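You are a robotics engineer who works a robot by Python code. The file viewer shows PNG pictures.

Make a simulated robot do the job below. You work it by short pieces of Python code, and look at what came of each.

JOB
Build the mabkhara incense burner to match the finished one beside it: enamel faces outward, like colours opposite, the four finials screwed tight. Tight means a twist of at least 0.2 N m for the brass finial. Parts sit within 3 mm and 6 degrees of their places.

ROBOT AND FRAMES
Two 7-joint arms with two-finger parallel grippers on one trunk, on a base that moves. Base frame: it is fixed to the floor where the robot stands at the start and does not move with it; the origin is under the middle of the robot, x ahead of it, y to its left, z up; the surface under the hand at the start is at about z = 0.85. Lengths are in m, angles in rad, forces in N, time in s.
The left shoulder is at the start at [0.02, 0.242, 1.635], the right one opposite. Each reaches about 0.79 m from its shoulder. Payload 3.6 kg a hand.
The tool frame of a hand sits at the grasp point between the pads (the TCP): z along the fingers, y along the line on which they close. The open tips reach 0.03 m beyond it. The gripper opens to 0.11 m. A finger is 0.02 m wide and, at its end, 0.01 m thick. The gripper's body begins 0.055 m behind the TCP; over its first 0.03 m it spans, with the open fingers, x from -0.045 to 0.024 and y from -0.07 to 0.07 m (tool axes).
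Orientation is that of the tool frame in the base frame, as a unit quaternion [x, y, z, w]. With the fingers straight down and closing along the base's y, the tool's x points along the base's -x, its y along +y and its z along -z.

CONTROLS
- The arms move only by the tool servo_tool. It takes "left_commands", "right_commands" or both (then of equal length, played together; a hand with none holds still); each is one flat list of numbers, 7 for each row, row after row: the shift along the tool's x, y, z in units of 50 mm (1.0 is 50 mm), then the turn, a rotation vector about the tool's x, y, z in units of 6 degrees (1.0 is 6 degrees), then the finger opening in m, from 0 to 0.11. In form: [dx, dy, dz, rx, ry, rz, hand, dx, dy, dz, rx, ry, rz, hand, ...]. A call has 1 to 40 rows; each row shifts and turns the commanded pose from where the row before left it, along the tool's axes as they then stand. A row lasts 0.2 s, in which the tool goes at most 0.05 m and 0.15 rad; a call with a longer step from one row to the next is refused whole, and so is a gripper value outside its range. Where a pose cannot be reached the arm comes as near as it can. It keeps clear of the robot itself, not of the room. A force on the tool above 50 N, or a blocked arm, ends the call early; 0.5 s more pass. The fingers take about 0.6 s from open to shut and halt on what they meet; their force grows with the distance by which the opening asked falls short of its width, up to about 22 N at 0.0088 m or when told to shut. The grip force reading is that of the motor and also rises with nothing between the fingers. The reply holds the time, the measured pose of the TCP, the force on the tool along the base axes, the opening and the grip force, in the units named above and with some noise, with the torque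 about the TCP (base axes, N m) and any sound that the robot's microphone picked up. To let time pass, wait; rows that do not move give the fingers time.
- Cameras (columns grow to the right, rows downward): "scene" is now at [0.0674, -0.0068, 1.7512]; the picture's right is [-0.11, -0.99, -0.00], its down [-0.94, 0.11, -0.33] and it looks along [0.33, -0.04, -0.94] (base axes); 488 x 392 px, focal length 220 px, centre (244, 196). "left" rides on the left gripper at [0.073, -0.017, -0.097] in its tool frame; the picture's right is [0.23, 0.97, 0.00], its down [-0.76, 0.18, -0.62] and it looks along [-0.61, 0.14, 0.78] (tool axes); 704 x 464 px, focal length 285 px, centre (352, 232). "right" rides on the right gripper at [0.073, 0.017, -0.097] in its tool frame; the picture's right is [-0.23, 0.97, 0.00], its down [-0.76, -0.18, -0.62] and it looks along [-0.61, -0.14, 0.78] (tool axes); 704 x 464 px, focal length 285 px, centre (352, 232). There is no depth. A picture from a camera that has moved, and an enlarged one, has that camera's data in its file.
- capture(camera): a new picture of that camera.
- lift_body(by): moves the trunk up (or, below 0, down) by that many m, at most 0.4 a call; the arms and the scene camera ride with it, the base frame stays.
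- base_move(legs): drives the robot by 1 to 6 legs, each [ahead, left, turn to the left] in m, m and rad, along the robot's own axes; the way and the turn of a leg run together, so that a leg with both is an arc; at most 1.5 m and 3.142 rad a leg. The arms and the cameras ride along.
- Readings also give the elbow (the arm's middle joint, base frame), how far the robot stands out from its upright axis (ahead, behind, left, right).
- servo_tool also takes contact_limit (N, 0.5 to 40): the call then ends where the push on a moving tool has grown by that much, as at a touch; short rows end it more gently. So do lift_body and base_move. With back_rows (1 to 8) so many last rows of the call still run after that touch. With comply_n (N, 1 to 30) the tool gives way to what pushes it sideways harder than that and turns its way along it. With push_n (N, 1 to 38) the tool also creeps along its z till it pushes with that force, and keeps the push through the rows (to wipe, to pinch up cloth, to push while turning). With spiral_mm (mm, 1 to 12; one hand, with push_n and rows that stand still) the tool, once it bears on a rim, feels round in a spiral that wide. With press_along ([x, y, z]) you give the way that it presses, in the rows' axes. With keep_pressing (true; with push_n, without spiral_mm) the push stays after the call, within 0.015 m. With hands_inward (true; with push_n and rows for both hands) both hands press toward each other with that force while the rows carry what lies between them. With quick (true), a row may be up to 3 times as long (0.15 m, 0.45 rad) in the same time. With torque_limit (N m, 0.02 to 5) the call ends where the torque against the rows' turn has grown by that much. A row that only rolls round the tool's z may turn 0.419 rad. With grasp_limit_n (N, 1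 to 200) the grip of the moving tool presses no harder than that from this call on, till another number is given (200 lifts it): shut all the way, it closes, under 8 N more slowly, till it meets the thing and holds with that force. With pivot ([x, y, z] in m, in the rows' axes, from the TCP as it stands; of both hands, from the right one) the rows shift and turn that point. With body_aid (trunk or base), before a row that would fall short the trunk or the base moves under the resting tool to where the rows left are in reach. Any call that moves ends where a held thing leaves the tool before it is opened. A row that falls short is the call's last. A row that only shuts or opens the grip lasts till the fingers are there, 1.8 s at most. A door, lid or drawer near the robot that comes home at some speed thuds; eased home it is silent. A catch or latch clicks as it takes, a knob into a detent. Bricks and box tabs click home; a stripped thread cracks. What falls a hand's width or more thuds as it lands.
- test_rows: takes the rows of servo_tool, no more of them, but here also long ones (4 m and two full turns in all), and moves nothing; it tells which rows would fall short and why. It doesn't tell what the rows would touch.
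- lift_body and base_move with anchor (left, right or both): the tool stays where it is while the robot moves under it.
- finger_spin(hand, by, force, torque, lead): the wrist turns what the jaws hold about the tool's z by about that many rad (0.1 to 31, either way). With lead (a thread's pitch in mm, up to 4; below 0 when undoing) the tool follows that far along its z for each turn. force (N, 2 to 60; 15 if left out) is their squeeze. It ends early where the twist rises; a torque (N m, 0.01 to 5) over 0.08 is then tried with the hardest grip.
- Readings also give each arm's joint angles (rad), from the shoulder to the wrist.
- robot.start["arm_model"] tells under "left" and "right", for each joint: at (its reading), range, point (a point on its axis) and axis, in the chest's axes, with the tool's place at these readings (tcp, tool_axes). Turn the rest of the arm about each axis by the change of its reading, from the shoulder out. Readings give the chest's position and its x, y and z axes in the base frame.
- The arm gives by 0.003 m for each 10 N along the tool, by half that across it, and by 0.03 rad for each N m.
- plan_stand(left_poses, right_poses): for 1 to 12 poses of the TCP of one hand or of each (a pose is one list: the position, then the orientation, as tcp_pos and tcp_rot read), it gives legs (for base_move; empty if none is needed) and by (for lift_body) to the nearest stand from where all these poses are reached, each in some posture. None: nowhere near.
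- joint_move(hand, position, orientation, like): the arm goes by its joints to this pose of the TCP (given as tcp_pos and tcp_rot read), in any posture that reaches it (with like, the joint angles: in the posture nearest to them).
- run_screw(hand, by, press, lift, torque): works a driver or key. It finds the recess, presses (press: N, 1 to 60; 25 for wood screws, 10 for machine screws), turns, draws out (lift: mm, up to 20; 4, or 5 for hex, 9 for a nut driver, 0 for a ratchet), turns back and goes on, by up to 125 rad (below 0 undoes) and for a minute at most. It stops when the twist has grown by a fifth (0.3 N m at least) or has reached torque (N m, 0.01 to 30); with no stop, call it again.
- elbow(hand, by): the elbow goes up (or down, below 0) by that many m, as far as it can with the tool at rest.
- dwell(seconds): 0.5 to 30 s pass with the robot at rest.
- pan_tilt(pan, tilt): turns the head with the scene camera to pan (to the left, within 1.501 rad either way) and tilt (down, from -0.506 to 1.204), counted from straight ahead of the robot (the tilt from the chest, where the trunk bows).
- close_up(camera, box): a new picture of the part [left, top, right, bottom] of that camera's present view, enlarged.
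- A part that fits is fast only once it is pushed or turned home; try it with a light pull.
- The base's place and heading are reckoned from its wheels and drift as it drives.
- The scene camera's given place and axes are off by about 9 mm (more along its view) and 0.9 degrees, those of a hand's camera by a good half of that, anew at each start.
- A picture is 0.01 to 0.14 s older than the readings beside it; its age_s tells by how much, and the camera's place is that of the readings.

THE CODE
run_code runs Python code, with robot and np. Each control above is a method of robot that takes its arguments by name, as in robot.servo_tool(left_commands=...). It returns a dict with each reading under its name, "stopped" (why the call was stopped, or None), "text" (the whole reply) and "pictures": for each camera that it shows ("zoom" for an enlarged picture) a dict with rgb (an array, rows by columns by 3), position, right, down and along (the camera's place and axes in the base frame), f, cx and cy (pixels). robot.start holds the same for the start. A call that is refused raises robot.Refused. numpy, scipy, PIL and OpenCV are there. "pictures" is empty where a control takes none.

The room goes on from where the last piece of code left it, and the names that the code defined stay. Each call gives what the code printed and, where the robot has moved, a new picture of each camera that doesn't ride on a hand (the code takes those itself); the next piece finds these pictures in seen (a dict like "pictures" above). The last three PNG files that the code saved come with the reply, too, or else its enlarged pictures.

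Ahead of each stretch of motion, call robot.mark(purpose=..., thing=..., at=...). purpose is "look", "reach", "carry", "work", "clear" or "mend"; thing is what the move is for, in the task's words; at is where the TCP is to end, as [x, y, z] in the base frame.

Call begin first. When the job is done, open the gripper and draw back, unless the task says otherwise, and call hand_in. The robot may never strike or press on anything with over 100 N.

Request:
begin()

```text
The code runs in /workdir/runs/start0.
t: 0.0
left_tcp_pos: [0.2829, 0.0366, 1.1118]
left_tcp_rot: [0.0, 1.0, 0.0, 0.0]
left_contact_force: [0.3, -0.4, 0.0]
left_ft_torque: [0.0, -0.02, 0.03]
left_gripper_width: 0.1096
left_gripper_force: 0.0
left_joint angles: [0.038, -0.03, -0.663, 1.539, 0.63, -1.937, 1.293]
left_elbow: [0.0545, 0.2154, 1.3259]
right_tcp_pos: [0.3042, -0.2766, 1.2023]
right_tcp_rot: [0.0, 1.0, 0.0, 0.0]
right_contact_force: [0.2, -0.1, 0.1]
right_ft_torque: [-0.03, -0.01, 0.01]
right_gripper_width: 0.1099
right_gripper_force: 0.0
right_joint angles: [-0.063, 0.389, -0.175, 1.993, 1.243, -2.325, 1.176]
right_elbow: [0.0307, -0.3554, 1.3459]
trunk travel left (down, up): [-0.748, 0.015]
robot x, y, heading: [0.0019, -0.0029, 0.001]
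stands out: [0.361, 0.27, 0.305, 0.422]
chest position: [0.0008, -0.0005, 1.6344]
chest axes: [[1.0, 0.0, 0.0001], [0.0, 1.0, 0.0001], [-0.0001, -0.0001, 1.0]]
head pan, tilt: [-0.115, 1.234]
at 0 s; pictures: scene
```

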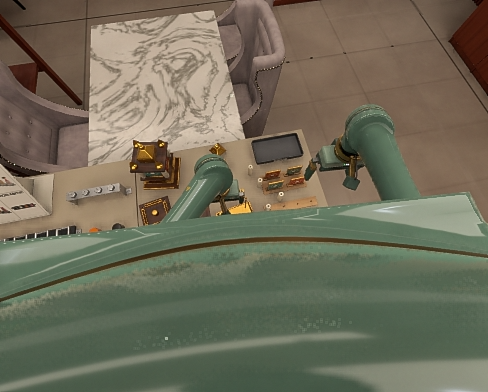

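```python
import os
from PIL import Image
print(robot.start.keys())
for k,v in robot.start.items():
    if k not in('pictures','text'): print(k,v)
def save(p,name):
    Image.fromarray(p['rgb']).save(name)
r=robot.close_up(camera='scene',box=[110,120,330,250]); save(r['pictures']['zoom'],'a.png')
print(r['text'])
L=robot.capture(camera='left'); save(L['pictures']['left'],'l.png')
R=robot.capture(camera='right'); save(R['pictures']['right'],'r.png')
for p in (L['pictures']['left'],R['pictures']['right'],r['pictures']['zoom']):
    print({k:v for k,v in p.items() if k!='rgb'}, p['rgb'].shape)
```

```text
dict_keys(['stopped', 'text', 't', 'left_tcp_pos', 'left_tcp_rot', 'left_contact_force', 'left_ft_torque', 'left_gripper_width', 'left_gripper_force', 'left_joint angles', 'left_elbow', 'right_tcp_pos', 'right_tcp_rot', 'right_contact_force', 'right_ft_torque', 'right_gripper_width', 'right_gripper_force', 'right_joint angles', 'right_elbow', 'trunk travel left (down, up)', 'robot x, y, heading', 'stands out', 'chest position', 'chest axes', 'head pan, tilt', 'pictures', 'arm_model'])
stopped None
t 0.0
left_tcp_pos [0.2829, 0.0366, 1.1118]
left_tcp_rot [0.0, 1.0, 0.0, 0.0]
left_contact_force [0.3, -0.4, 0.0]
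left_ft_torque [0.0, -0.02, 0.03]
left_gripper_width 0.1096
left_gripper_force 0.0
left_joint angles [0.038, -0.03, -0.663, 1.539, 0.63, -1.937, 1.293]
left_elbow [0.0545, 0.2154, 1.3259]
right_tcp_pos [0.3042, -0.2766, 1.2023]
right_tcp_rot [0.0, 1.0, 0.0, 0.0]
right_contact_force [0.2, -0.1, 0.1]
right_ft_torque [-0.03, -0.01, 0.01]
right_gripper_width 0.1099
right_gripper_force 0.0
right_joint angles [-0.063, 0.389, -0.175, 1.993, 1.243, -2.325, 1.176]
right_elbow [0.0307, -0.3554, 1.3459]
trunk travel left (down, up) [-0.748, 0.015]
robot x, y, heading [0.0019, -0.0029, 0.001]
stands out [0.361, 0.27, 0.305, 0.422]
chest position [0.0008, -0.0005, 1.6344]
chest axes [[1.0, 0.0, 0.0001], [0.0, 1.0, 0.0001], [-0.0001, -0.0001, 1.0]]
head pan, tilt [-0.115, 1.234]
arm_model {'left': {'at': [0.0391, -0.02932, -0.66323, 1.5399, 0.63006, -1.93697, 1.29277], 'range': [[-1.15192, 2.96706], [-0.40143, 2.56563], [-2.56563, 2.56563], [0.03491, 2.51327], [-2.86234, 2.86234], [-2.86234, 2.86234], [-3.00197, 3.00197]], 'point': [[0.0197, 0.1739, 0.0002], [0.0197, 0.2419, 0.0002], [0.0233, 0.2391, -0.0933], [0.0549, 0.2148, -0.31], [0.1279, 0.1577, -0.3374], [0.2821, 0.0371, -0.3339], [0.2821, 0.0371, -0.3889]], 'axis': [[0.0, -1.0, 0.0001], [0.9992, 0.0, 0.0393], [-0.0393, 0.0294, 0.9988], [-0.6161, -0.7877, -0.0011], [-0.7876, 0.616, -0.0182], [-0.8326, -0.2378, 0.5002], [0.0001, 0.0, 1.0]], 'slides': [False, False, False, False, False, False, False], 'tcp': [0.2821, 0.0371, -0.5239], 'tool_axes': [[-1.0, -0.0001, 0.0001], [-0.0001, 1.0, 0.0], [-0.0001, 0.0, -1.0]]}, 'right': {'at': [-0.06213, 0.38868, -0.17541, 1.99247, 1.24198, -2.32443, 1.17653], 'range': [[-1.15192, 2.96706], [-0.40143, 2.56563], [-2.56563, 2.56563], [0.03491, 2.51327], [-2.86234, 2.86234], [-2.86234, 2.86234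], [-3.00197, 3.00197]], 'point': [[0.0197, -0.1735, 0.0003], [0.0197, -0.2415, 0.0003], [0.0143, -0.277, -0.0862], [0.0303, -0.3551, -0.2916], [0.1249, -0.3354, -0.2935], [0.3044, -0.2762, -0.2422], [0.3043, -0.2762, -0.2972]], 'axis': [[0.0, -1.0, 0.0001], [-0.9981, 0.0, 0.062], [-0.0573, -0.3791, -0.9236], [0.1973, -0.9111, 0.3618], [0.9164, 0.3025, 0.2621], [0.7989, -0.3328, -0.5009], [-0.0009, 0.0, -1.0]], 'slides': [False, False, False, False, False, False, False], 'tcp': [0.3042, -0.2762, -0.4322], 'tool_axes': [[-1.0, 0.0003, 0.001], [0.0003, 1.0, 0.0], [-0.0009, 0.0, -1.0]]}}
2.22 times; it has an f, cx and cy of its own
{'position': array([0.2099, 0.0205, 1.2075]), 'right': array([-2.278e-01,  9.737e-01,  5.000e-04]), 'down': array([0.7612, 0.1777, 0.6238]), 'along': array([ 0.6073,  0.1425, -0.7816]), 'f': 284.6, 'cx': 352.0, 'cy': 232.0, 'age_s': 0.107} (464, 704, 3)
{'position': array([ 0.2315, -0.2597,  1.2993]), 'right': array([ 2.276e-01,  9.738e-01, -3.000e-04]), 'down': array([ 0.7626, -0.178 ,  0.6219]), 'along': array([ 0.6055, -0.1418, -0.7831]), 'f': 284.6, 'cx': 352.0, 'cy': 232.0, 'age_s': 0.116} (464, 704, 3)
{'position': array([ 0.0674, -0.0068,  1.7512]), 'right': array([-1.144e-01, -9.934e-01, -1.000e-04]), 'down': array([-0.9378,  0.108 , -0.33  ]), 'along': array([ 0.3279, -0.0377, -0.944 ]), 'f': 488.6, 'cx': 297.2, 'cy': 220.4, 'age_s': 0.105} (392, 488, 3)
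at 0 s; pictures: a.png, l.png, r.png
```

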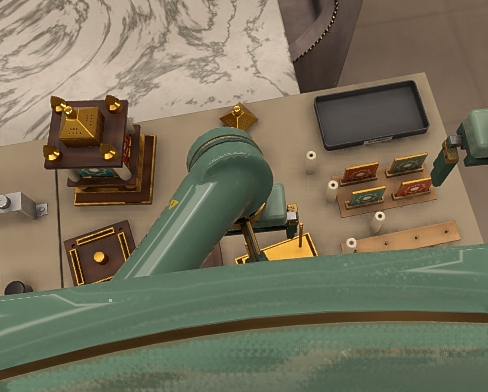

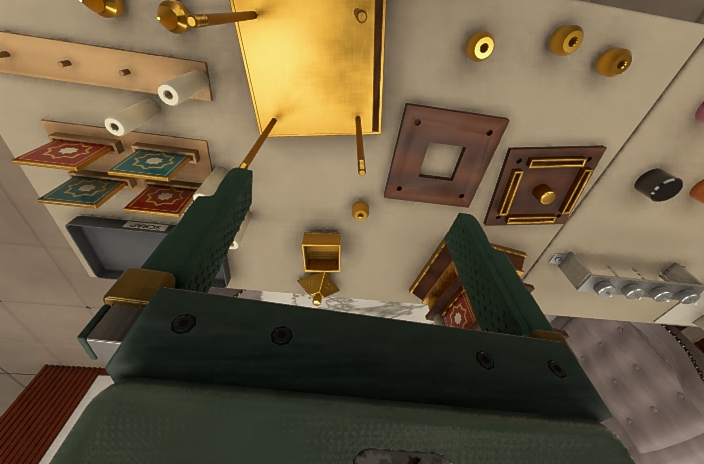

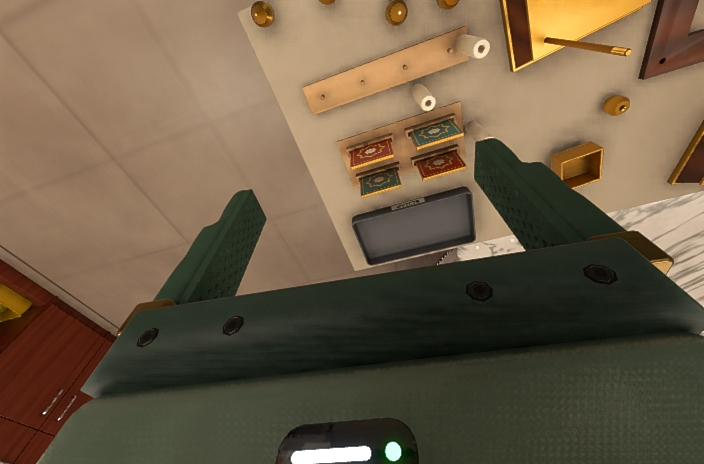

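```python
def zoom(cam,box,name,scale=None):
    r=robot.close_up(camera=cam,box=box); p=r['pictures']['zoom']
    im=Image.fromarray(p['rgb'])
    if scale: im=im.resize((int(im.width*scale),int(im.height*scale)),Image.LANCZOS)
    im.save(name); return p
z1=zoom('scene',[120,130,190,200],'a.png',2)
z2=zoom('left',[370,80,620,245],'b.png',1.5)
z3=zoom('left',[200,0,450,165],'c.png',1.5)
```

```text
at 0 s; pictures: a.png, b.png, c.png
```

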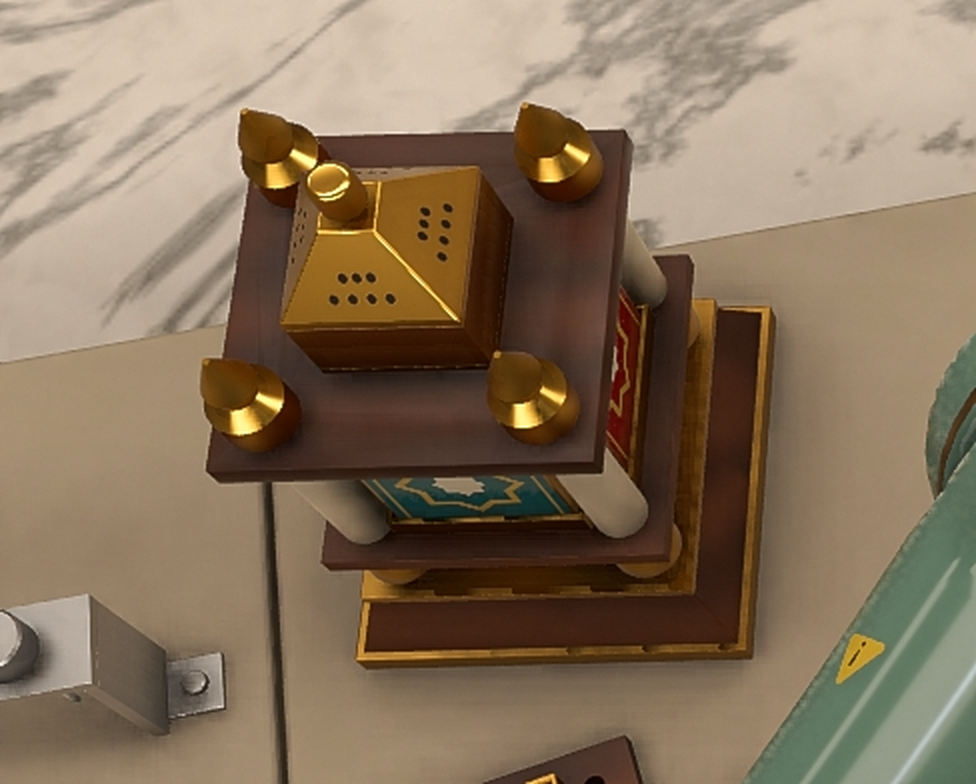

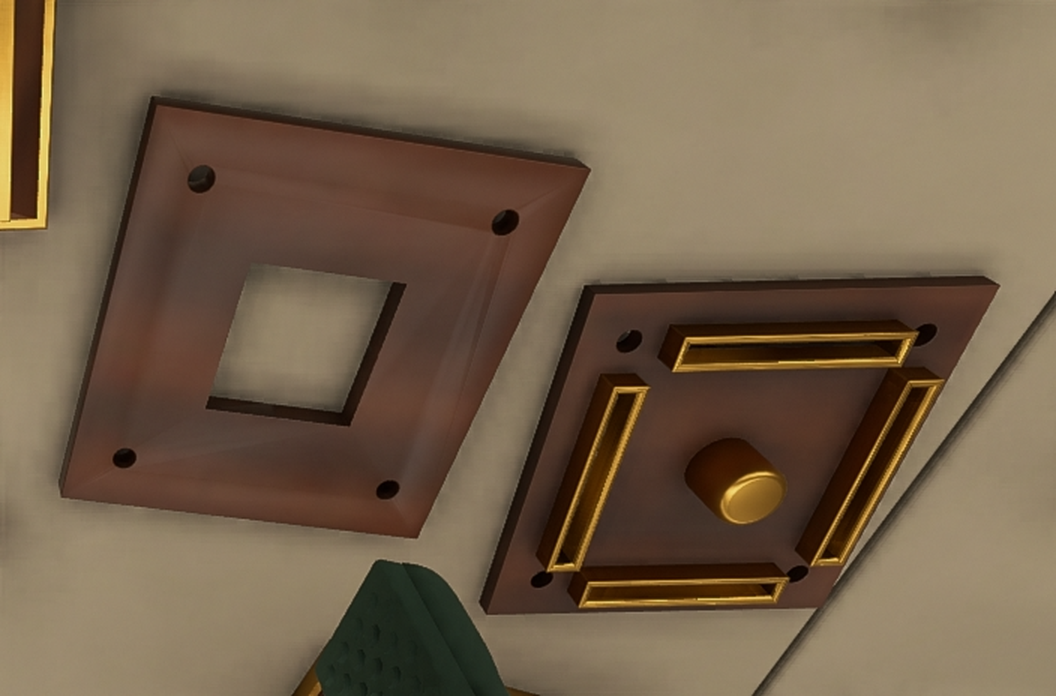

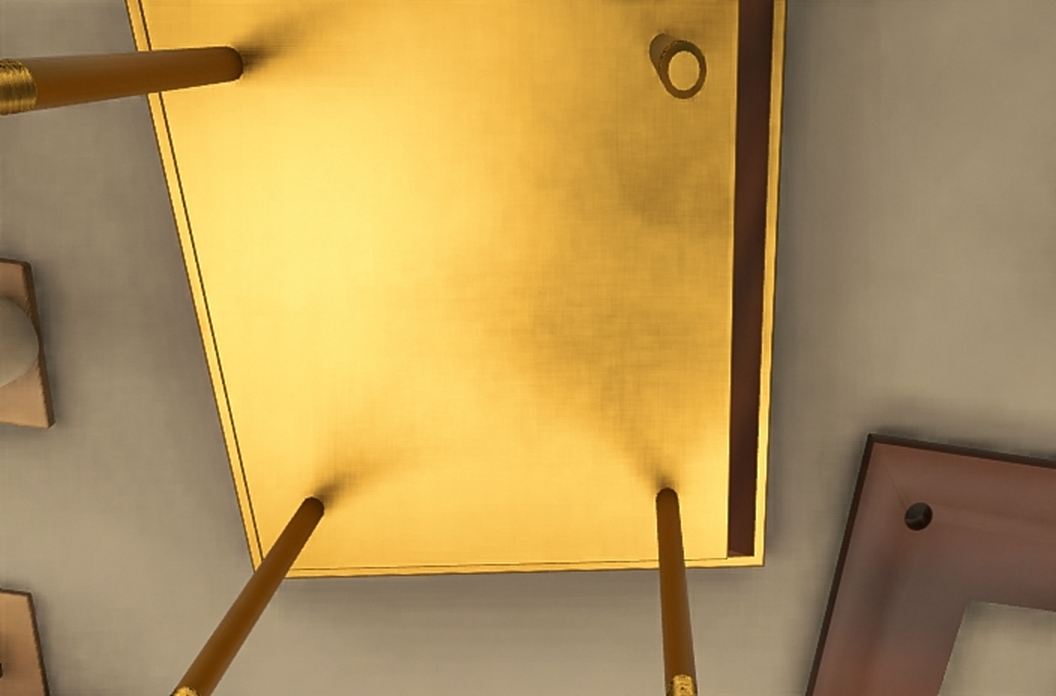

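```python
z4=zoom('left',[0,0,260,171],'a.png',1.5)
z5=zoom('left',[0,110,260,281],'b.png',1.5)
z6=zoom('left',[250,180,450,312],'c.png',1.5)
```

```text
at 0 s; pictures: a.png, b.png, c.png
```

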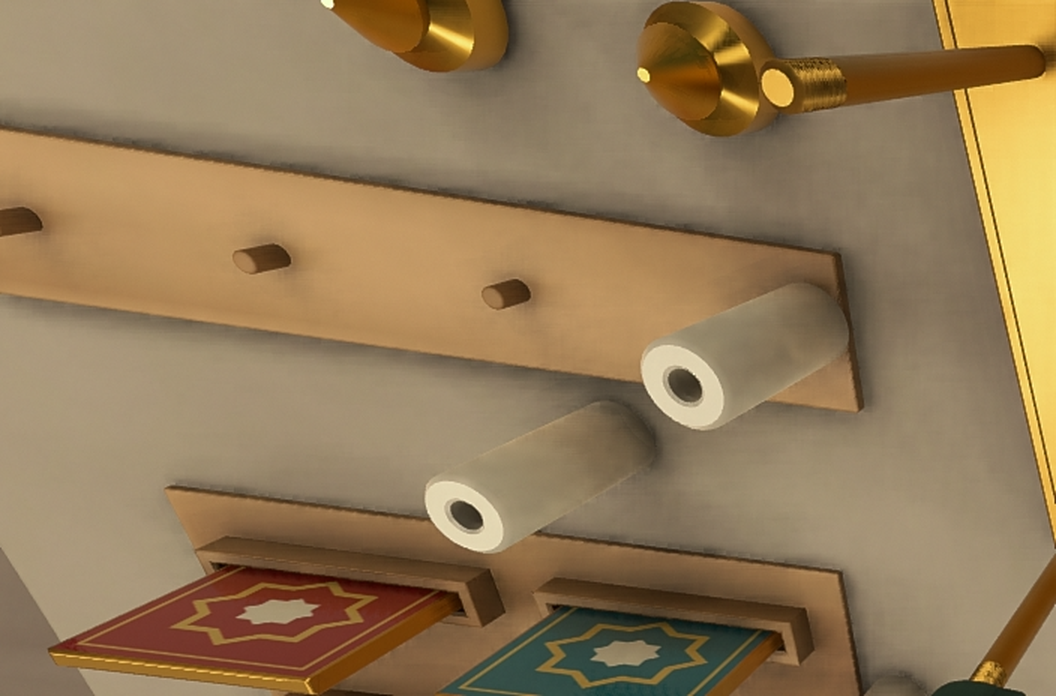

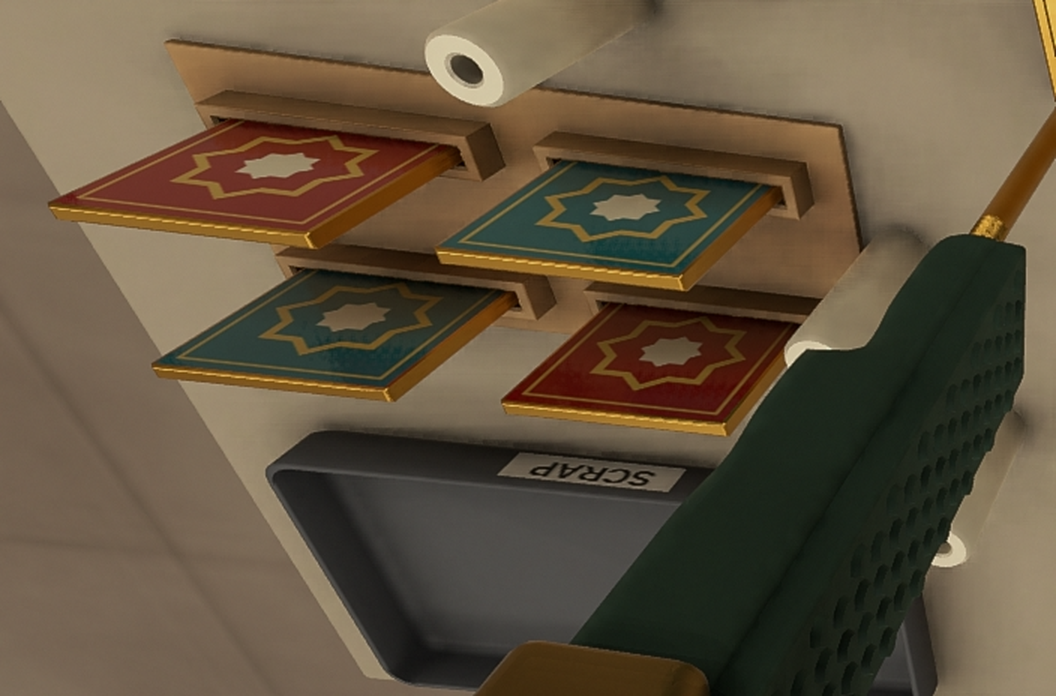

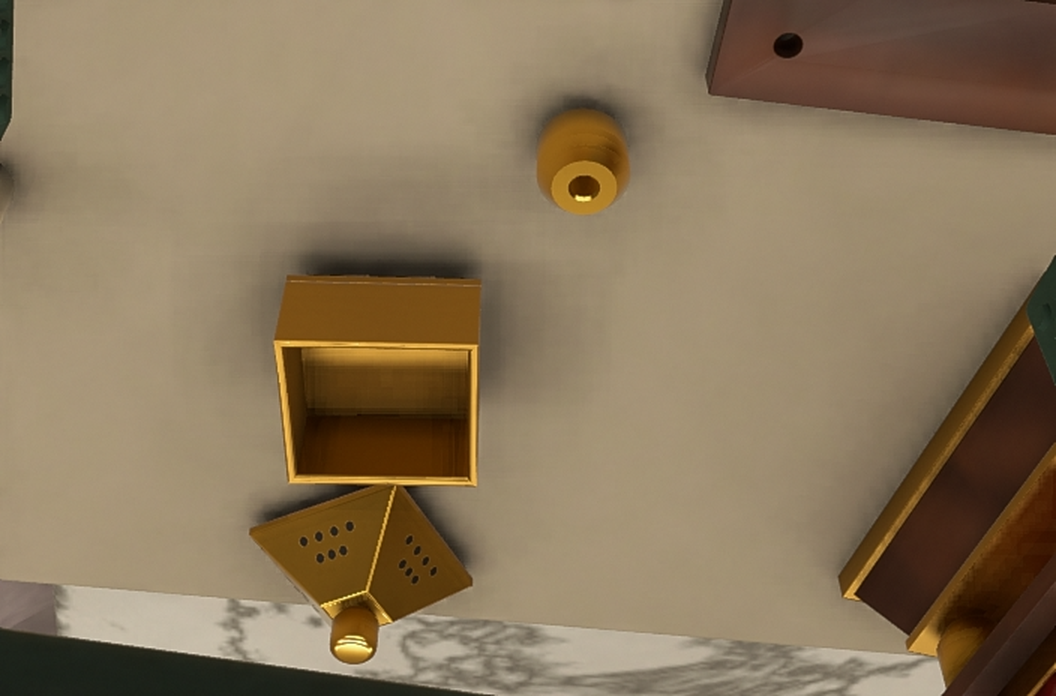

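```python
z7=zoom('right',[230,0,500,178],'a.png',1.5)
z8=zoom('right',[460,0,704,200],'b.png',1.5)
z9=zoom('left',[450,0,650,132],'c.png',1.5)
```

```text
at 0 s; pictures: a.png, b.png, c.png
```

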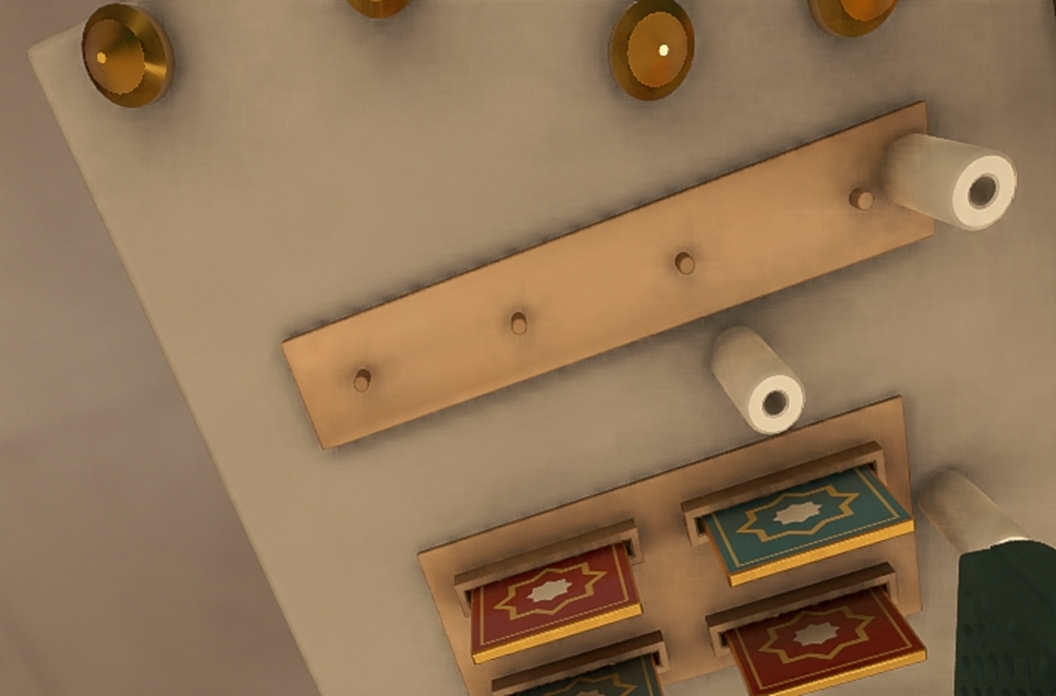

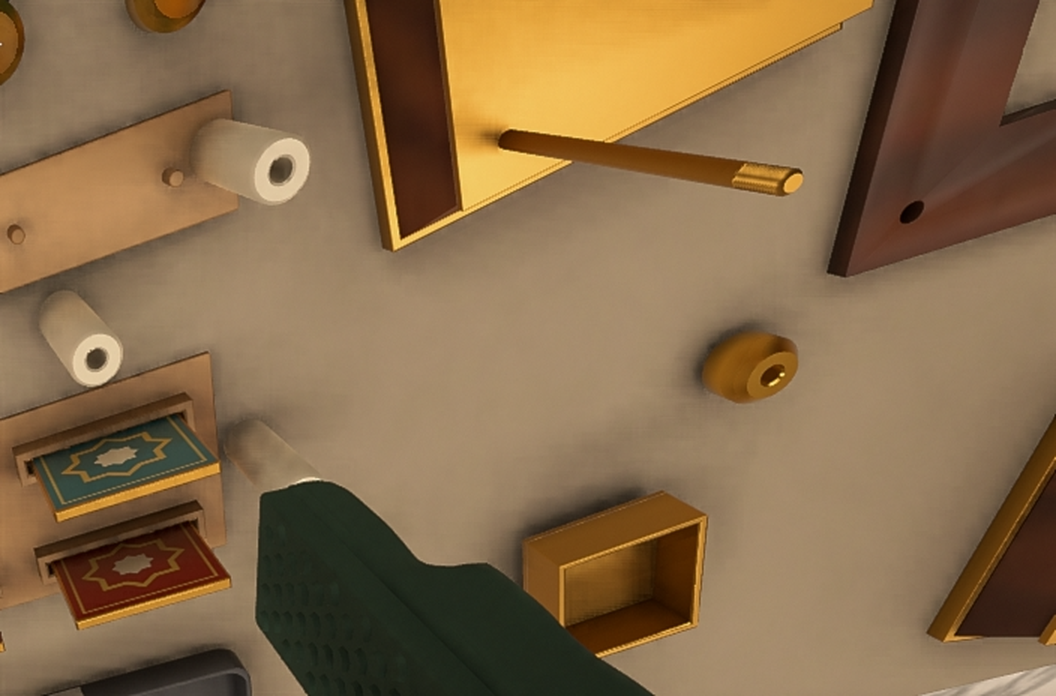

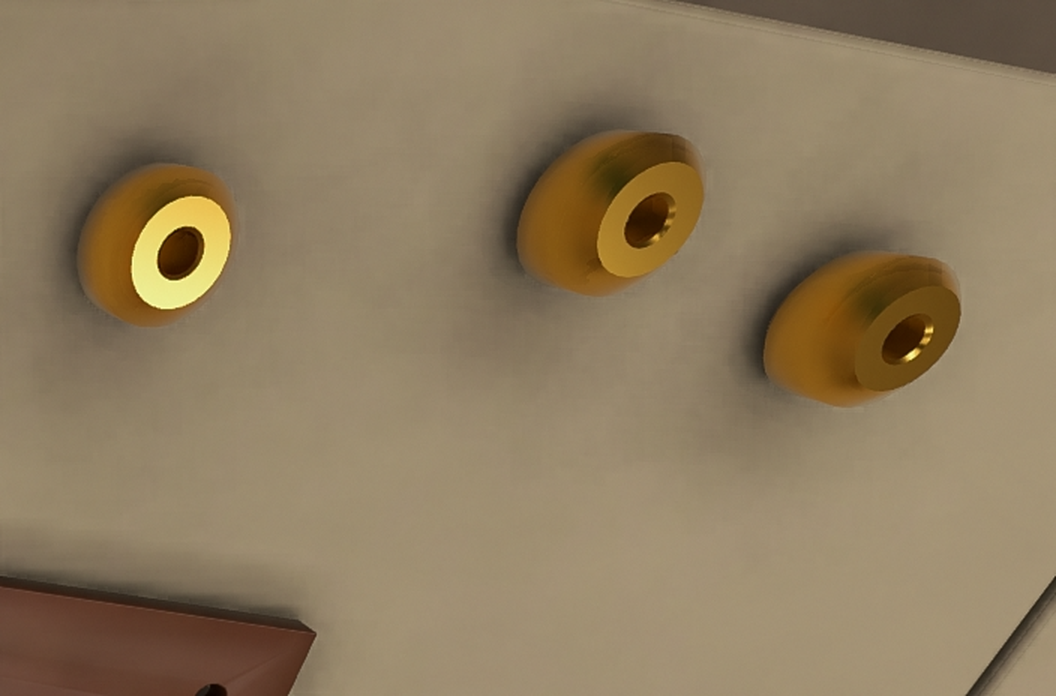

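```python
from scipy.spatial.transform import Rotation as Rot
np.set_printoptions(precision=4,suppress=True,linewidth=160)
def ray(p,u,v,s=1.0):
    u=u/s; v=v/s
    d=p['along']+p['right']*(u-p['cx'])/p['f']+p['down']*(v-p['cy'])/p['f']
    return np.array(p['position']),d/np.linalg.norm(d)
def onz(p,u,v,z,s=1.0):
    o,d=ray(p,u,v,s); return o+d*(z-o[2])/d[2]
def tri(rs):
    A=np.zeros((3,3));b=np.zeros(3)
    for o,d in rs:
        M=np.eye(3)-np.outer(d,d);A+=M;b+=M@o
    x=np.linalg.solve(A,b)
    return x,[round(float(np.linalg.norm((np.eye(3)-np.outer(d,d))@(x-o))),4) for o,d in rs]
def proj(p,X):
    d=np.array(X)-p['position']; z=d@p['along']
    return np.array([p['cx']+p['f']*(d@p['right'])/z,p['cy']+p['f']*(d@p['down'])/z])
S=1.5
print('rod FR base',tri([ray(z3,315,505,S),ray(z8,507,140,S)]))
print('col1 top',tri([ray(z4,684,385,S),ray(z7,983,191,S)]))
print('col2 top',tri([ray(z4,465,514,S),ray(z7,775,402,S)]))
print('bead top',tri([ray(z6,584,187,S),ray(z8,772,375,S)]))
print('top plate hole',tri([ray(z6,788,45,S),ray(z8,911,212,S)]))
print('board corner',tri([ray(z4,860,410,S),ray(z7,935,234,S)]))
print('rack corner',tri([ray(z4,166,488,S),ray(z7,418,553,S)]))
print('rack corner2',tri([ray(z4,841,572,S),ray(z7,902,397,S)]))
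print('red panel top',tri([ray(z5,50,208,S),ray(z7,474,660,S)]),tri([ray(z5,313,240,S),ray(z7,640,609,S)]))
print('teal panel top',tri([ray(z5,438,257,S),ray(z7,730,581,S)]),tri([ray(z5,686,283,S),ray(z7,913,526,S)]))
print('finial tip',tri([ray(z4,327,3,S),ray(z7,663,50,S)]))
print('cup corner',tri([ray(z6,479,345,S),ray(z8,707,515,S)]),tri([ray(z6,275,342,S),ray(z8,559,567,S)]))
print('plinth corner',tri([ray(z3,256,577,S),ray(z8,394,251,S)]))
print('model corner',tri([ray(z6,846,597,S),ray(z8,943,641,S)]))
```

```text
rod FR base (array([ 0.3196, -0.0396,  0.8901]), [0.0041, 0.0041])
col1 top (array([ 0.3051, -0.1277,  0.9271]), [0.0049, 0.0049])
col2 top (array([ 0.3503, -0.1875,  0.921 ]), [0.005, 0.005])
bead top (array([0.4285, 0.0839, 0.881 ]), [0.003, 0.003])
top plate hole (array([0.3828, 0.1271, 0.866 ]), [0.0033, 0.0033])
board corner (array([ 0.327 , -0.1181,  0.855 ]), [0.0044, 0.0044])
rack corner (array([ 0.3964, -0.3211,  0.8532]), [0.0052, 0.0052])
rack corner2 (array([ 0.379 , -0.1281,  0.8525]), [0.004, 0.004])
red panel top (array([ 0.4143, -0.3019,  0.9225]), [0.0043, 0.0043]) (array([ 0.4093, -0.2393,  0.9213]), [0.0046, 0.0046])
teal panel top (array([ 0.4058, -0.2069,  0.9228]), [0.0049, 0.0049]) (array([ 0.4004, -0.1441,  0.9216]), [0.0043, 0.0043])
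finial tip (array([ 0.255 , -0.2079,  0.8918]), [0.0054, 0.0054])
cup corner (array([0.4785, 0.0663, 0.8937]), [0.0027, 0.0027]) (array([0.4909, 0.0111, 0.8925]), [0.0031, 0.0031])
plinth corner (array([ 0.3543, -0.0604,  0.8614]), [0.0042, 0.0042])
model corner (array([0.5903, 0.2201, 0.8662]), [0.0011, 0.0011])
at 0 s; pictures: none, as the robot has not moved
```

```python
T0=0.853
pts={}
for n,(p,u,v,z) in dict(rodNLb=(z3,665,50,0.885),rodNRb=(z3,235,62,0.885),rodFRb=(z3,315,505,0.885),rodFLb=(z3,667,495,0.885),
  bead1=(z9,181,252,0.875),bead2=(z9,650,220,0.875),bead3=(z9,907,338,0.875),bead4=(z6,584,187,0.875),
  th1=(z2,201,178,0.861),th2=(z2,505,222,0.861),th3=(z2,387,489,0.861),th4=(z2,124,458,0.861),
  tc1=(z2,155,105,0.861),tc2=(z2,590,170,0.861),tc3=(z2,418,538,0.861),tc4=(z2,61,496,0.861),
  dh1=(z2,628,341,0.861),dh2=(z2,925,333,0.861),dh3=(z2,797,573,0.861),dh4=(z2,541,579,0.861),knob=(z2,752,497,0.88),
  lid=(z6,354,645,0.89),edge1=(z9,640,0,0.853),edge2=(z9,1056,75,0.853)).items():
    pts[n]=onz(p,u,v,z,S); print(n,pts[n])
for z in (0.98,0.99,1.0,1.01,1.02): print(z,onz(z4,779,88,z,S),onz(z3,684,69,z,S),onz(z8,793,181,z,S))
dn=[0,1,0,0]
print(robot.plan_stand(left_poses=[[0.22,0.13,0.885]+dn,[0.24,0.28,0.885]+dn,[0.43,0.085,0.885]+dn,[0.23,-0.05,1.06]+dn,[0.23,0.04,0.93]+dn,[0.32,-0.05,0.93]+dn,[0.38,0.27,0.89]+dn],right_poses=[[0.43,-0.27,0.93]+dn,[0.23,0.04,1.06]+dn,[0.32,0.04,1.06]+dn,[0.24,-0.35,0.885]+dn])['text'])
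print(robot.plan_stand(left_poses=[[0.55,0.03,0.9]+dn,[0.5,0.03,0.89]+dn,[0.275,0,1.1]+dn])['text'])
```

```text
rodNLb [0.2135 0.0266 0.885 ]
rodNRb [ 0.2364 -0.0623  0.885 ]
rodFRb [ 0.3257 -0.0399  0.885 ]
rodFLb [0.3023 0.049  0.885 ]
bead1 [0.2124 0.1551 0.875 ]
bead2 [0.1881 0.237  0.875 ]
bead3 [0.1932 0.2985 0.875 ]
bead4 [0.436  0.0862 0.875 ]
th1 [0.2985 0.1215 0.861 ]
th2 [0.2902 0.2116 0.861 ]
th3 [0.3803 0.2197 0.861 ]
th4 [0.3891 0.1299 0.861 ]
tc1 [0.2831 0.1022 0.861 ]
tc2 [0.2715 0.2272 0.861 ]
tc3 [0.396  0.2393 0.861 ]
tc4 [0.4078 0.1141 0.861 ]
dh1 [0.3148 0.2676 0.861 ]
dh2 [0.2917 0.3547 0.861 ]
dh3 [0.3791 0.3768 0.861 ]
dh4 [0.402  0.2901 0.861 ]
knob [0.3472 0.3234 0.88  ]
lid [0.6265 0.0542 0.89  ]
edge1 [0.1581 0.226  0.853 ]
edge2 [0.1497 0.3097 0.853 ]
0.98 [ 0.2416 -0.0778  0.98  ] [0.214  0.0281 0.98  ] [ 0.325 -0.011  0.98 ]
0.99 [ 0.2402 -0.0734  0.99  ] [0.2138 0.0278 0.99  ] [ 0.322  -0.0188  0.99  ]
1.0 [ 0.2388 -0.0691  1.    ] [0.2137 0.0275 1.    ] [ 0.3191 -0.0266  1.    ]
1.01 [ 0.2374 -0.0648  1.01  ] [0.2135 0.0271 1.01  ] [ 0.3162 -0.0344  1.01  ]
1.02 [ 0.236  -0.0605  1.02  ] [0.2133 0.0268 1.02  ] [ 0.3132 -0.0422  1.02  ]
legs: [[-0.075, 0.0, 0.0]]
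by: -0.4
legs: [[0.0, 0.0, -0.262]]
by: -0.4
at 0 s; pictures: scene
```

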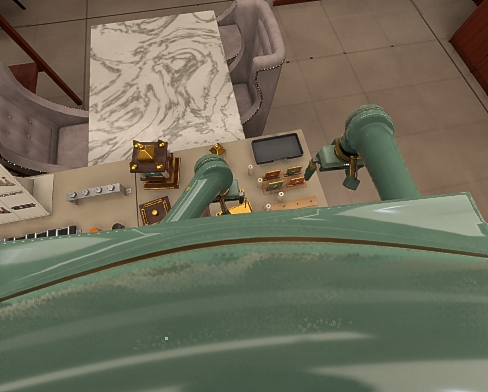

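```python
def Rdown(yaw):
    # tool pointing down; yaw=0: tool x = -base x, tool y = +base y
    return Rot.from_euler('z',yaw)*Rot.from_quat([0,1,0,0])
def P(x,y,z,yaw=0): return [x,y,z]+list(Rdown(np.radians(yaw)).as_quat())
for n,h,p in [('bead1','left',P(.212,.155,.885)),('bead2','left',P(.188,.237,.885)),('bead3','left',P(.193,.2985,.885)),('bead4','left',P(.43,.086,.885)),
  ('knob','left',P(.347,.323,.89)),('cup','left',P(.505,.04,.89)),('lid','left',P(.61,.05,.91)),('rodNL','left',P(.2135,.027,1.07)),('rodNR','left',P(.236,-.062,1.07)),('rodNRlow','left',P(.236,-.062,.94)),('top','left',P(.27,-.007,1.13)),
  ('panel','right',P(.46,-.27,.93)),('fin','right',P(.24,-.35,.885)),('rNL','right',P(.2135,.027,1.1)),('rFL','right',P(.30,.049,.97))]:
    r=robot.plan_stand(**{h+'_poses':[p]}); print(n,r['text'].replace('\n',' | '))
print(r.keys())
```

```text
bead1 legs: [] | by: -0.2
bead2 legs: [] | by: -0.2
bead3 legs: [] | by: -0.2
bead4 legs: [] | by: -0.4
knob legs: [] | by: -0.2
cup legs: [] | by: -0.5
lid legs: [[0.0, 0.0, -0.524]] | by: -0.4
rodNL legs: [] | by: 0.0
rodNR legs: [] | by: -0.2
rodNRlow legs: [] | by: -0.2
top legs: [] | by: 0.0
panel legs: [] | by: -0.3
fin legs: [] | by: -0.2
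rNL legs: [[0.0, 0.075, 0.0]] | by: 0.0
rFL legs: [] | by: -0.4
dict_keys(['stopped', 'text', 'legs', 'by', 'pictures'])
at 0 s; pictures: scene
```

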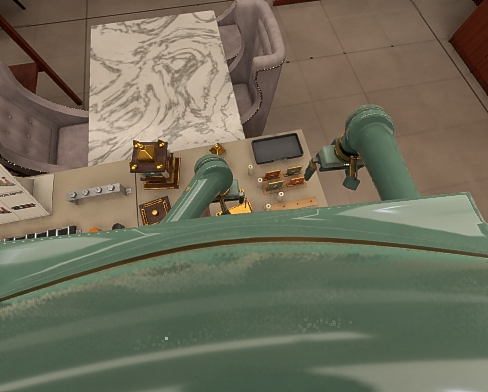

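```python
AM=robot.start['arm_model']
def fk(h,q):
    m=AM[h]; R=np.eye(3); t=np.zeros(3); ptsj=[]
    for i in range(7):
        a=np.array(m['axis'][i]);a=a/np.linalg.norm(a);p=np.array(m['point'][i])
        ptsj.append(R@p+t)
        Ri=Rot.from_rotvec(a*(q[i]-m['at'][i])).as_matrix()
        t=R@(p-Ri@p)+t; R=R@Ri
    return R@np.array(m['tcp'])+t, R@np.array(m['tool_axes']).T, np.array(ptsj)
ST=dict(robot.start)
def cur(h): return np.array(ST[h+'_tcp_pos']),Rot.from_quat(ST[h+'_tcp_rot'])
def row(p0,R0,p1,R1,g):
    d=R0.inv().apply(np.array(p1)-p0)/0.05
    w=(R0.inv()*R1).as_rotvec()/np.radians(6)
    return [float(x) for x in d]+[float(x) for x in w]+[float(g)]
def test(h,poses,off=(0,0,0)):
    p,R=cur(h); rows=[]
    for q in poses:
        p1=np.array(q[:3])+off; R1=Rot.from_quat(q[3:7])
        rows+=row(p,R,p1,R1,0.05); p,R=p1,R1
    return robot.test_rows(**{h+'_commands':rows})
Lp=[P(.212,.155,.95),P(.212,.155,.885),P(.212,.155,1.07),P(.236,-.062,1.07),P(.236,-.062,.94),P(.236,-.062,1.07),P(.188,.237,1.07),P(.188,.237,.885),P(.188,.237,1.07),P(.2135,.027,1.07),P(.2135,.027,.94),P(.2135,.027,1.07),P(.43,.086,1.07),P(.43,.086,.885),P(.347,.323,.95),P(.347,.323,.89),P(.347,.323,1.1),P(.27,-.007,1.13)]
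Rp=[P(.46,-.27,1.0),P(.46,-.27,.93),P(.46,-.27,1.1),P(.2135,.027,1.1),P(.2135,.027,1.0),P(.2135,.027,1.1),P(.30,.049,1.1),P(.30,.049,.97),P(.30,.049,1.1),P(.24,-.35,1.1),P(.24,-.35,.885),P(.24,-.35,1.1),P(.52,-.13,1.1),P(.52,-.13,.93)]
for off in [(0,0,.3),(0,0,.4),(.075,0,.4),(.05,0,.35)]:
    print('==',off)
    print(test('left',Lp,np.array(off))['text'])
    print(test('right',Rp,np.array(off))['text'])
```

```text
== (0, 0, 0.3)
left hand would fall short: row 3, 4, 5, 6, 7, 8, 9, 10, 11, 12, 13 (row 3: joint 4 at its end (1 is at the shoulder); short by 0.042 m and 0.0 rad; another posture of the arm reaches the last pose; with body_aid the robot looks for a place from which the rows are in reach)
right hand would fall short: row 4, 5, 6, 7, 8, 9, 10 (row 4: the arm would meet the robot's body; short by 0.082 m and 0.0 rad; another posture of the arm reaches the last pose; with body_aid the robot looks for a place from which the rows are in reach)
== (0, 0, 0.4)
left hand would fall short: row 1, 3, 4, 5, 6, 7, 8, 9, 10, 11, 12, 13 (row 1: the arm would meet the robot's body; short by 0.024 m and 0.0 rad; another posture of the arm reaches the last pose; with body_aid the robot looks for a place from which the rows are in reach)
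right hand would fall short: row 4, 5, 6 (row 4: the arm would meet the robot's body; short by 0.047 m and 0.0 rad; another posture of the arm reaches the last pose; with body_aid the robot looks for a place from which the rows are in reach)
== (0.075, 0, 0.4)
every row is in reach
every row is in reach
== (0.05, 0, 0.35)
left hand would fall short: row 7, 8, 9, 10, 11, 12 (row 7: joint 4 at its end (1 is at the shoulder); short by 0.066 m and 0.0 rad; another posture of the arm reaches the last pose; with body_aid the robot looks for a place from which the rows are in reach)
right hand would fall short: row 5, 6 (row 5: the arm would meet the robot's body; short by 0.074 m and 0.0 rad; another posture of the arm reaches the last pose; with body_aid the robot looks for a place from which the rows are in reach)
at 0 s; pictures: scene
```

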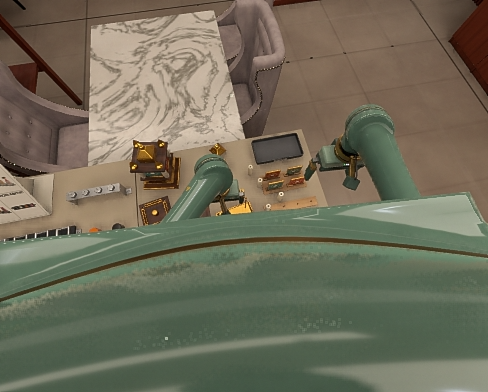

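```python
def PT(x,y,z,yaw=0,tilt=0):
    # tilt>0: fingers point forward (away from camera side)
    R=Rdown(np.radians(yaw))*Rot.from_euler('y',-np.radians(tilt))
    return [x,y,z]+list(R.as_quat())
print(Rot.from_quat(PT(0,0,0,0,30)[3:]).apply([0,0,1]))
Rp2=[P(.31,-.128,1.1,104),P(.31,-.128,.93,104),P(.31,-.128,1.12,104),P(.2135,.027,1.12,104),P(.2135,.027,1.0,104),P(.2135,.027,1.12,104),P(.46,-.27,1.12,95),P(.46,-.27,.935,95),P(.46,-.27,1.12,95),P(.28,-.05,1.12,194),P(.28,-.05,.99,194),P(.28,-.05,1.12,194),P(.46,-.27,1.12,95),P(.26,.04,1.12,14),P(.26,.04,.99,14),P(.26,.04,1.12,14),P(.41,-.18,1.1,-85),P(.41,-.18,.935,-85),P(.41,-.18,1.1,-85),P(.35,-.1,1.12,10),P(.31,0,1.12,104),P(.31,0,.99,104)]
Lp2=[PT(.505,.04,1.0,0,20),PT(.505,.04,.89,0,20),PT(.505,.04,1.1,0,20),PT(.27,-.007,1.12,14,20),PT(.27,-.007,1.06,14,20),PT(.27,-.007,1.14,14,20),PT(.6,.05,1.0,-30,35),PT(.6,.05,.9,-30,35)]
for off in [(.075,0,.4),(.1,0,.4),(.1,0,.35),(.09,0,.38),(.12,0,.4)]:
    print('==',off)
    for h,ps in (('left',Lp),('right',Rp),('right',Rp2),('left',Lp2)):
        print(test(h,ps,np.array(off))['text'][:200])
zz=zoom('scene',[290,90,420,200],'a.png',2)
zz=zoom('scene',[170,130,290,225],'b.png',2)
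```

```text
[ 0.5    0.    -0.866]
== (0.075, 0, 0.4)
every row is in reach
every row is in reach
Traceback (most recent call last):
  File "code9", line 12, in <module>
    print(test(h,ps,np.array(off))['text'][:200])
          ~~~~^^^^^^^^^^^^^^^^^^^^
  File "code8", line 22, in test
    return robot.test_rows(**{h+'_commands':rows})
           ~~~~~~~~~~~~~~~^^^^^^^^^^^^^^^^^^^^^^^^
Refused: row 20 goes too far
at 0 s; pictures: scene
```

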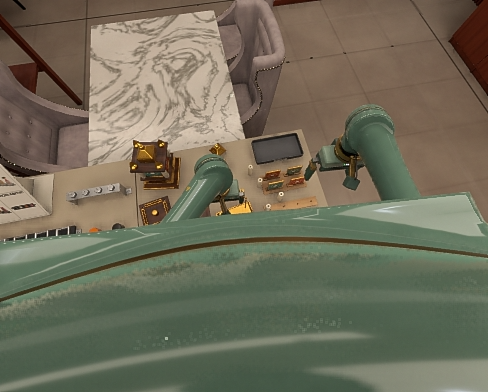

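```python
Rp3=Rp2[:16]; Rp4=Rp2[16:]
for off in [(.075,0,.4),(.1,0,.4),(.1,0,.35),(.09,0,.38),(.12,0,.4)]:
    print('==',off)
    for h,ps in (('left',Lp),('right',Rp),('right',Rp3),('right',Rp4),('left',Lp2)):
        print(test(h,ps,np.array(off))['text'][:200])
zz=zoom('scene',[290,90,420,200],'a.png',2)
zz=zoom('scene',[170,130,290,225],'b.png',2)
```

```text
== (0.075, 0, 0.4)
every row is in reach
every row is in reach
every row is in reach
every row is in reach
every row is in reach
== (0.1, 0, 0.4)
every row is in reach
right hand would fall short: row 13, 14 (row 13: the arm is stretched; short by 0.011 m and 0.0 rad; no clear posture reaches the last pose from here; it does with the base 0.1 m ahead and 0.0 to the 
every row is in reach
every row is in reach
left hand would fall short: row 7, 8 (row 7: the arm is stretched; short by 0.004 m and 0.017 rad; the last pose is in reach with the trunk moved by -0.15 m; with body_aid the robot looks for a place 
== (0.1, 0, 0.35)
every row is in reach
right hand would fall short: row 13, 14 (row 13: the arm is stretched; short by 0.009 m and 0.0 rad; no clear posture reaches the last pose from here; it does with the base 0.1 m ahead and 0.0 to the 
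right hand would fall short: row 5 (row 5: the arm would meet the other arm; short by 0.01 m and 0.0 rad; another posture of the arm reaches the last pose; with body_aid the robot looks for a place fr
every row is in reach
left hand would fall short: row 7, 8 (row 7: the arm is stretched; short by 0.013 m and 0.017 rad; the last pose is in reach with the trunk moved by -0.15 m; with body_aid the robot looks for a place 
== (0.09, 0, 0.38)
every row is in reach
right hand would fall short: row 14 (row 14: the arm is stretched; short by 0.064 m and 0.0 rad; the last pose is in reach with the trunk moved by -0.1 m; with body_aid the robot looks for a place fro
every row is in reach
every row is in reach
left hand would fall short: row 8 (row 8: the arm is stretched; short by 0.075 m and 0.0 rad; the last pose is in reach with the trunk moved by -0.1 m; with body_aid the robot looks for a place from w
== (0.12, 0, 0.4)
every row is in reach
right hand would fall short: row 13, 14 (row 13: the arm is stretched; short by 0.034 m and 0.0 rad; no clear posture reaches the last pose from here; it does with the base 0.1 m ahead and 0.0 to the 
every row is in reach
every row is in reach
left hand would fall short: row 7, 8 (row 7: the arm is stretched; short by 0.027 m and 0.052 rad; no clear posture reaches the last pose from here; it does with the base 0.1 m ahead and 0.0 to the le
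at 0 s; pictures: scene, a.png, b.png
```

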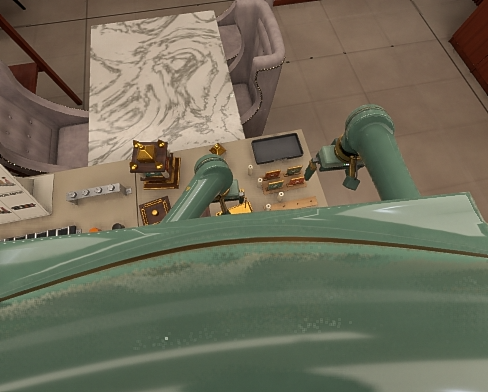

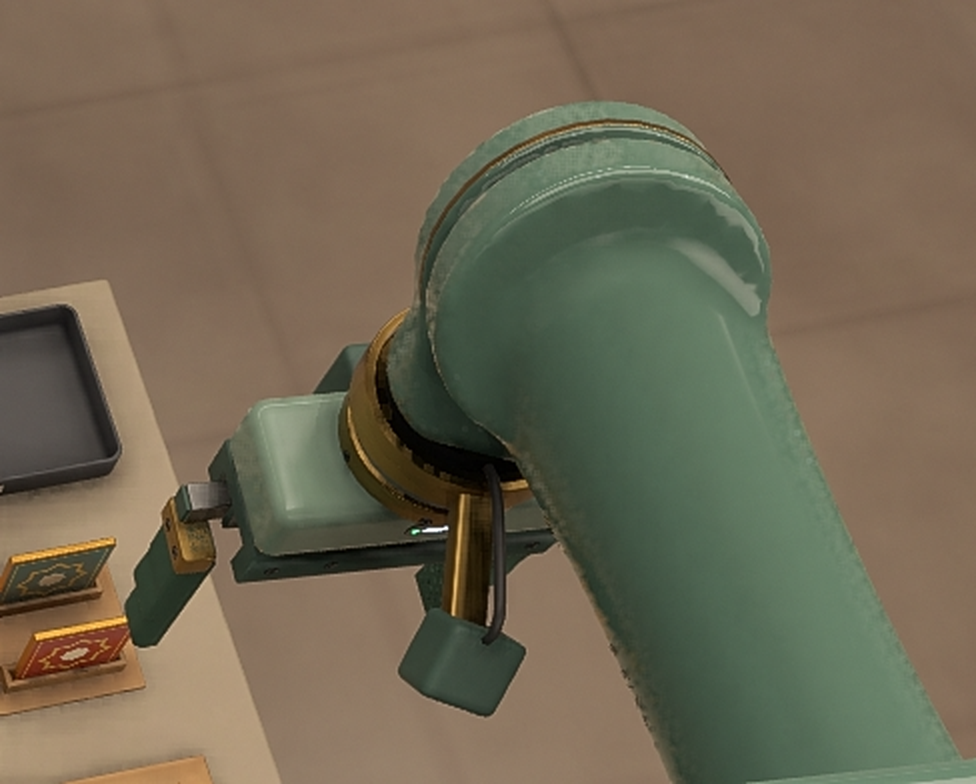

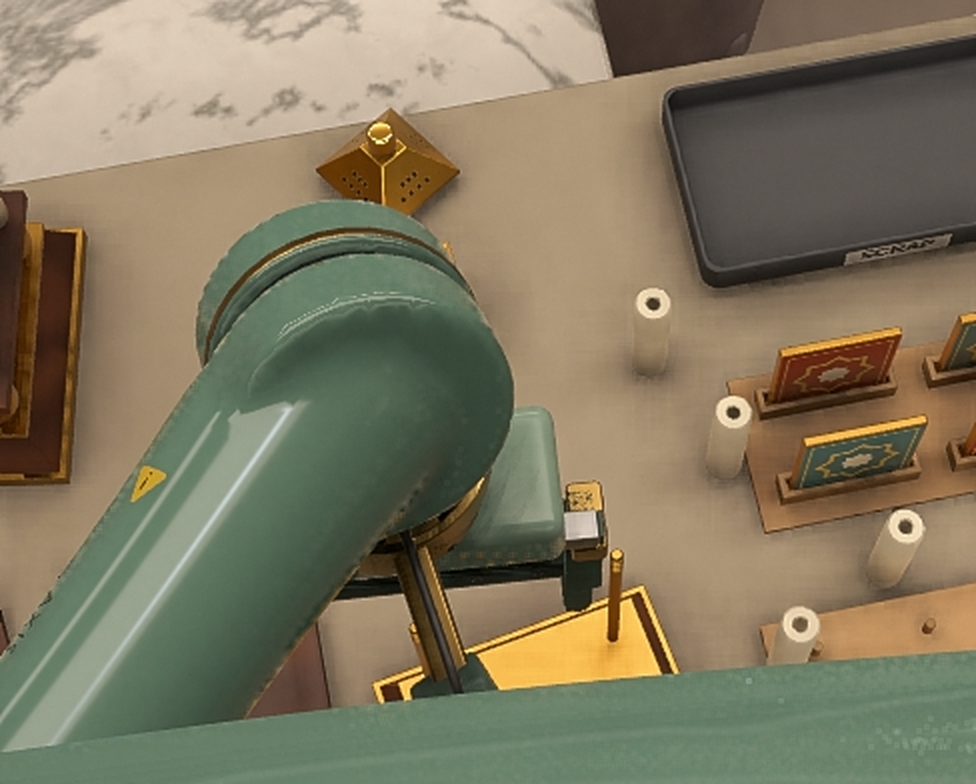

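```python
import time, pickle, cv2
OBS={}
def mosaic(cam,k=2,name=None):
    c=robot.capture(camera=cam); p=dict(c['pictures'][cam])
    H,W=p['rgb'].shape[:2]
    big=np.zeros((H*k,W*k,3),np.uint8)
    rs=[c]
    for i in range(k):
        for j in range(k):
            r=robot.close_up(camera=cam,box=[j*W//k,i*H//k,(j+1)*W//k,(i+1)*H//k]); z=r['pictures']['zoom']
            big[i*H:(i+1)*H,j*W:(j+1)*W]=z['rgb']; rs.append(r)
    p.update(rgb=big,f=p['f']*k,cx=p['cx']*k,cy=p['cy']*k,cam=cam,k=k)
    if cam!='scene':
        p['tcp']=np.array(ST[cam+'_tcp_pos']); p['rot']=np.array(ST[cam+'_tcp_rot']); p['w']=ST[cam+'_gripper_width']
    if name: OBS[name]=p
    return p,rs
t=time.time()
p,rs=mosaic('left',4,'L0'); print(time.time()-t)
print(rs[0].keys(),rs[0]['text']); print(rs[1].keys(),rs[1]['text'])
for r in rs[1:6]: print({k:v for k,v in r['pictures']['zoom'].items() if k!='rgb'})
p,rs=mosaic('right',4,'R0'); print(time.time()-t)
Image.fromarray(OBS['L0']['rgb']).resize((1408,928),Image.LANCZOS).save('a.png')
```

```text
10.521490097045898
dict_keys(['stopped', 'text', 'taken', 'pictures']) taken
dict_keys(['stopped', 'text', '4.00 times; it has an f, cx and cy of its own', 'pictures']) 4.00 times; it has an f, cx and cy of its own
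{'position': array([0.2099, 0.0205, 1.2075]), 'right': array([-0.2278,  0.9737,  0.0005]), 'down': array([0.7612, 0.1777, 0.6238]), 'along': array([ 0.6073,  0.1425, -0.7816]), 'f': 1138.6, 'cx': 1408.0, 'cy': 928.0, 'age_s': 0.107}
{'position': array([0.2099, 0.0205, 1.2075]), 'right': array([-0.2278,  0.9737,  0.0005]), 'down': array([0.7612, 0.1777, 0.6238]), 'along': array([ 0.6073,  0.1425, -0.7816]), 'f': 1138.6, 'cx': 704.0, 'cy': 928.0, 'age_s': 0.107}
{'position': array([0.2099, 0.0205, 1.2075]), 'right': array([-0.2278,  0.9737,  0.0005]), 'down': array([0.7612, 0.1777, 0.6238]), 'along': array([ 0.6073,  0.1425, -0.7816]), 'f': 1138.6, 'cx': 0.0, 'cy': 928.0, 'age_s': 0.107}
{'position': array([0.2099, 0.0205, 1.2075]), 'right': array([-0.2278,  0.9737,  0.0005]), 'down': array([0.7612, 0.1777, 0.6238]), 'along': array([ 0.6073,  0.1425, -0.7816]), 'f': 1138.6, 'cx': -704.0, 'cy': 928.0, 'age_s': 0.107}
{'position': array([0.2099, 0.0205, 1.2075]), 'right': array([-0.2278,  0.9737,  0.0005]), 'down': array([0.7612, 0.1777, 0.6238]), 'along': array([ 0.6073,  0.1425, -0.7816]), 'f': 1138.6, 'cx': 1408.0, 'cy': 464.0, 'age_s': 0.107}
20.475924730300903
at 0 s; pictures: a.png
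```

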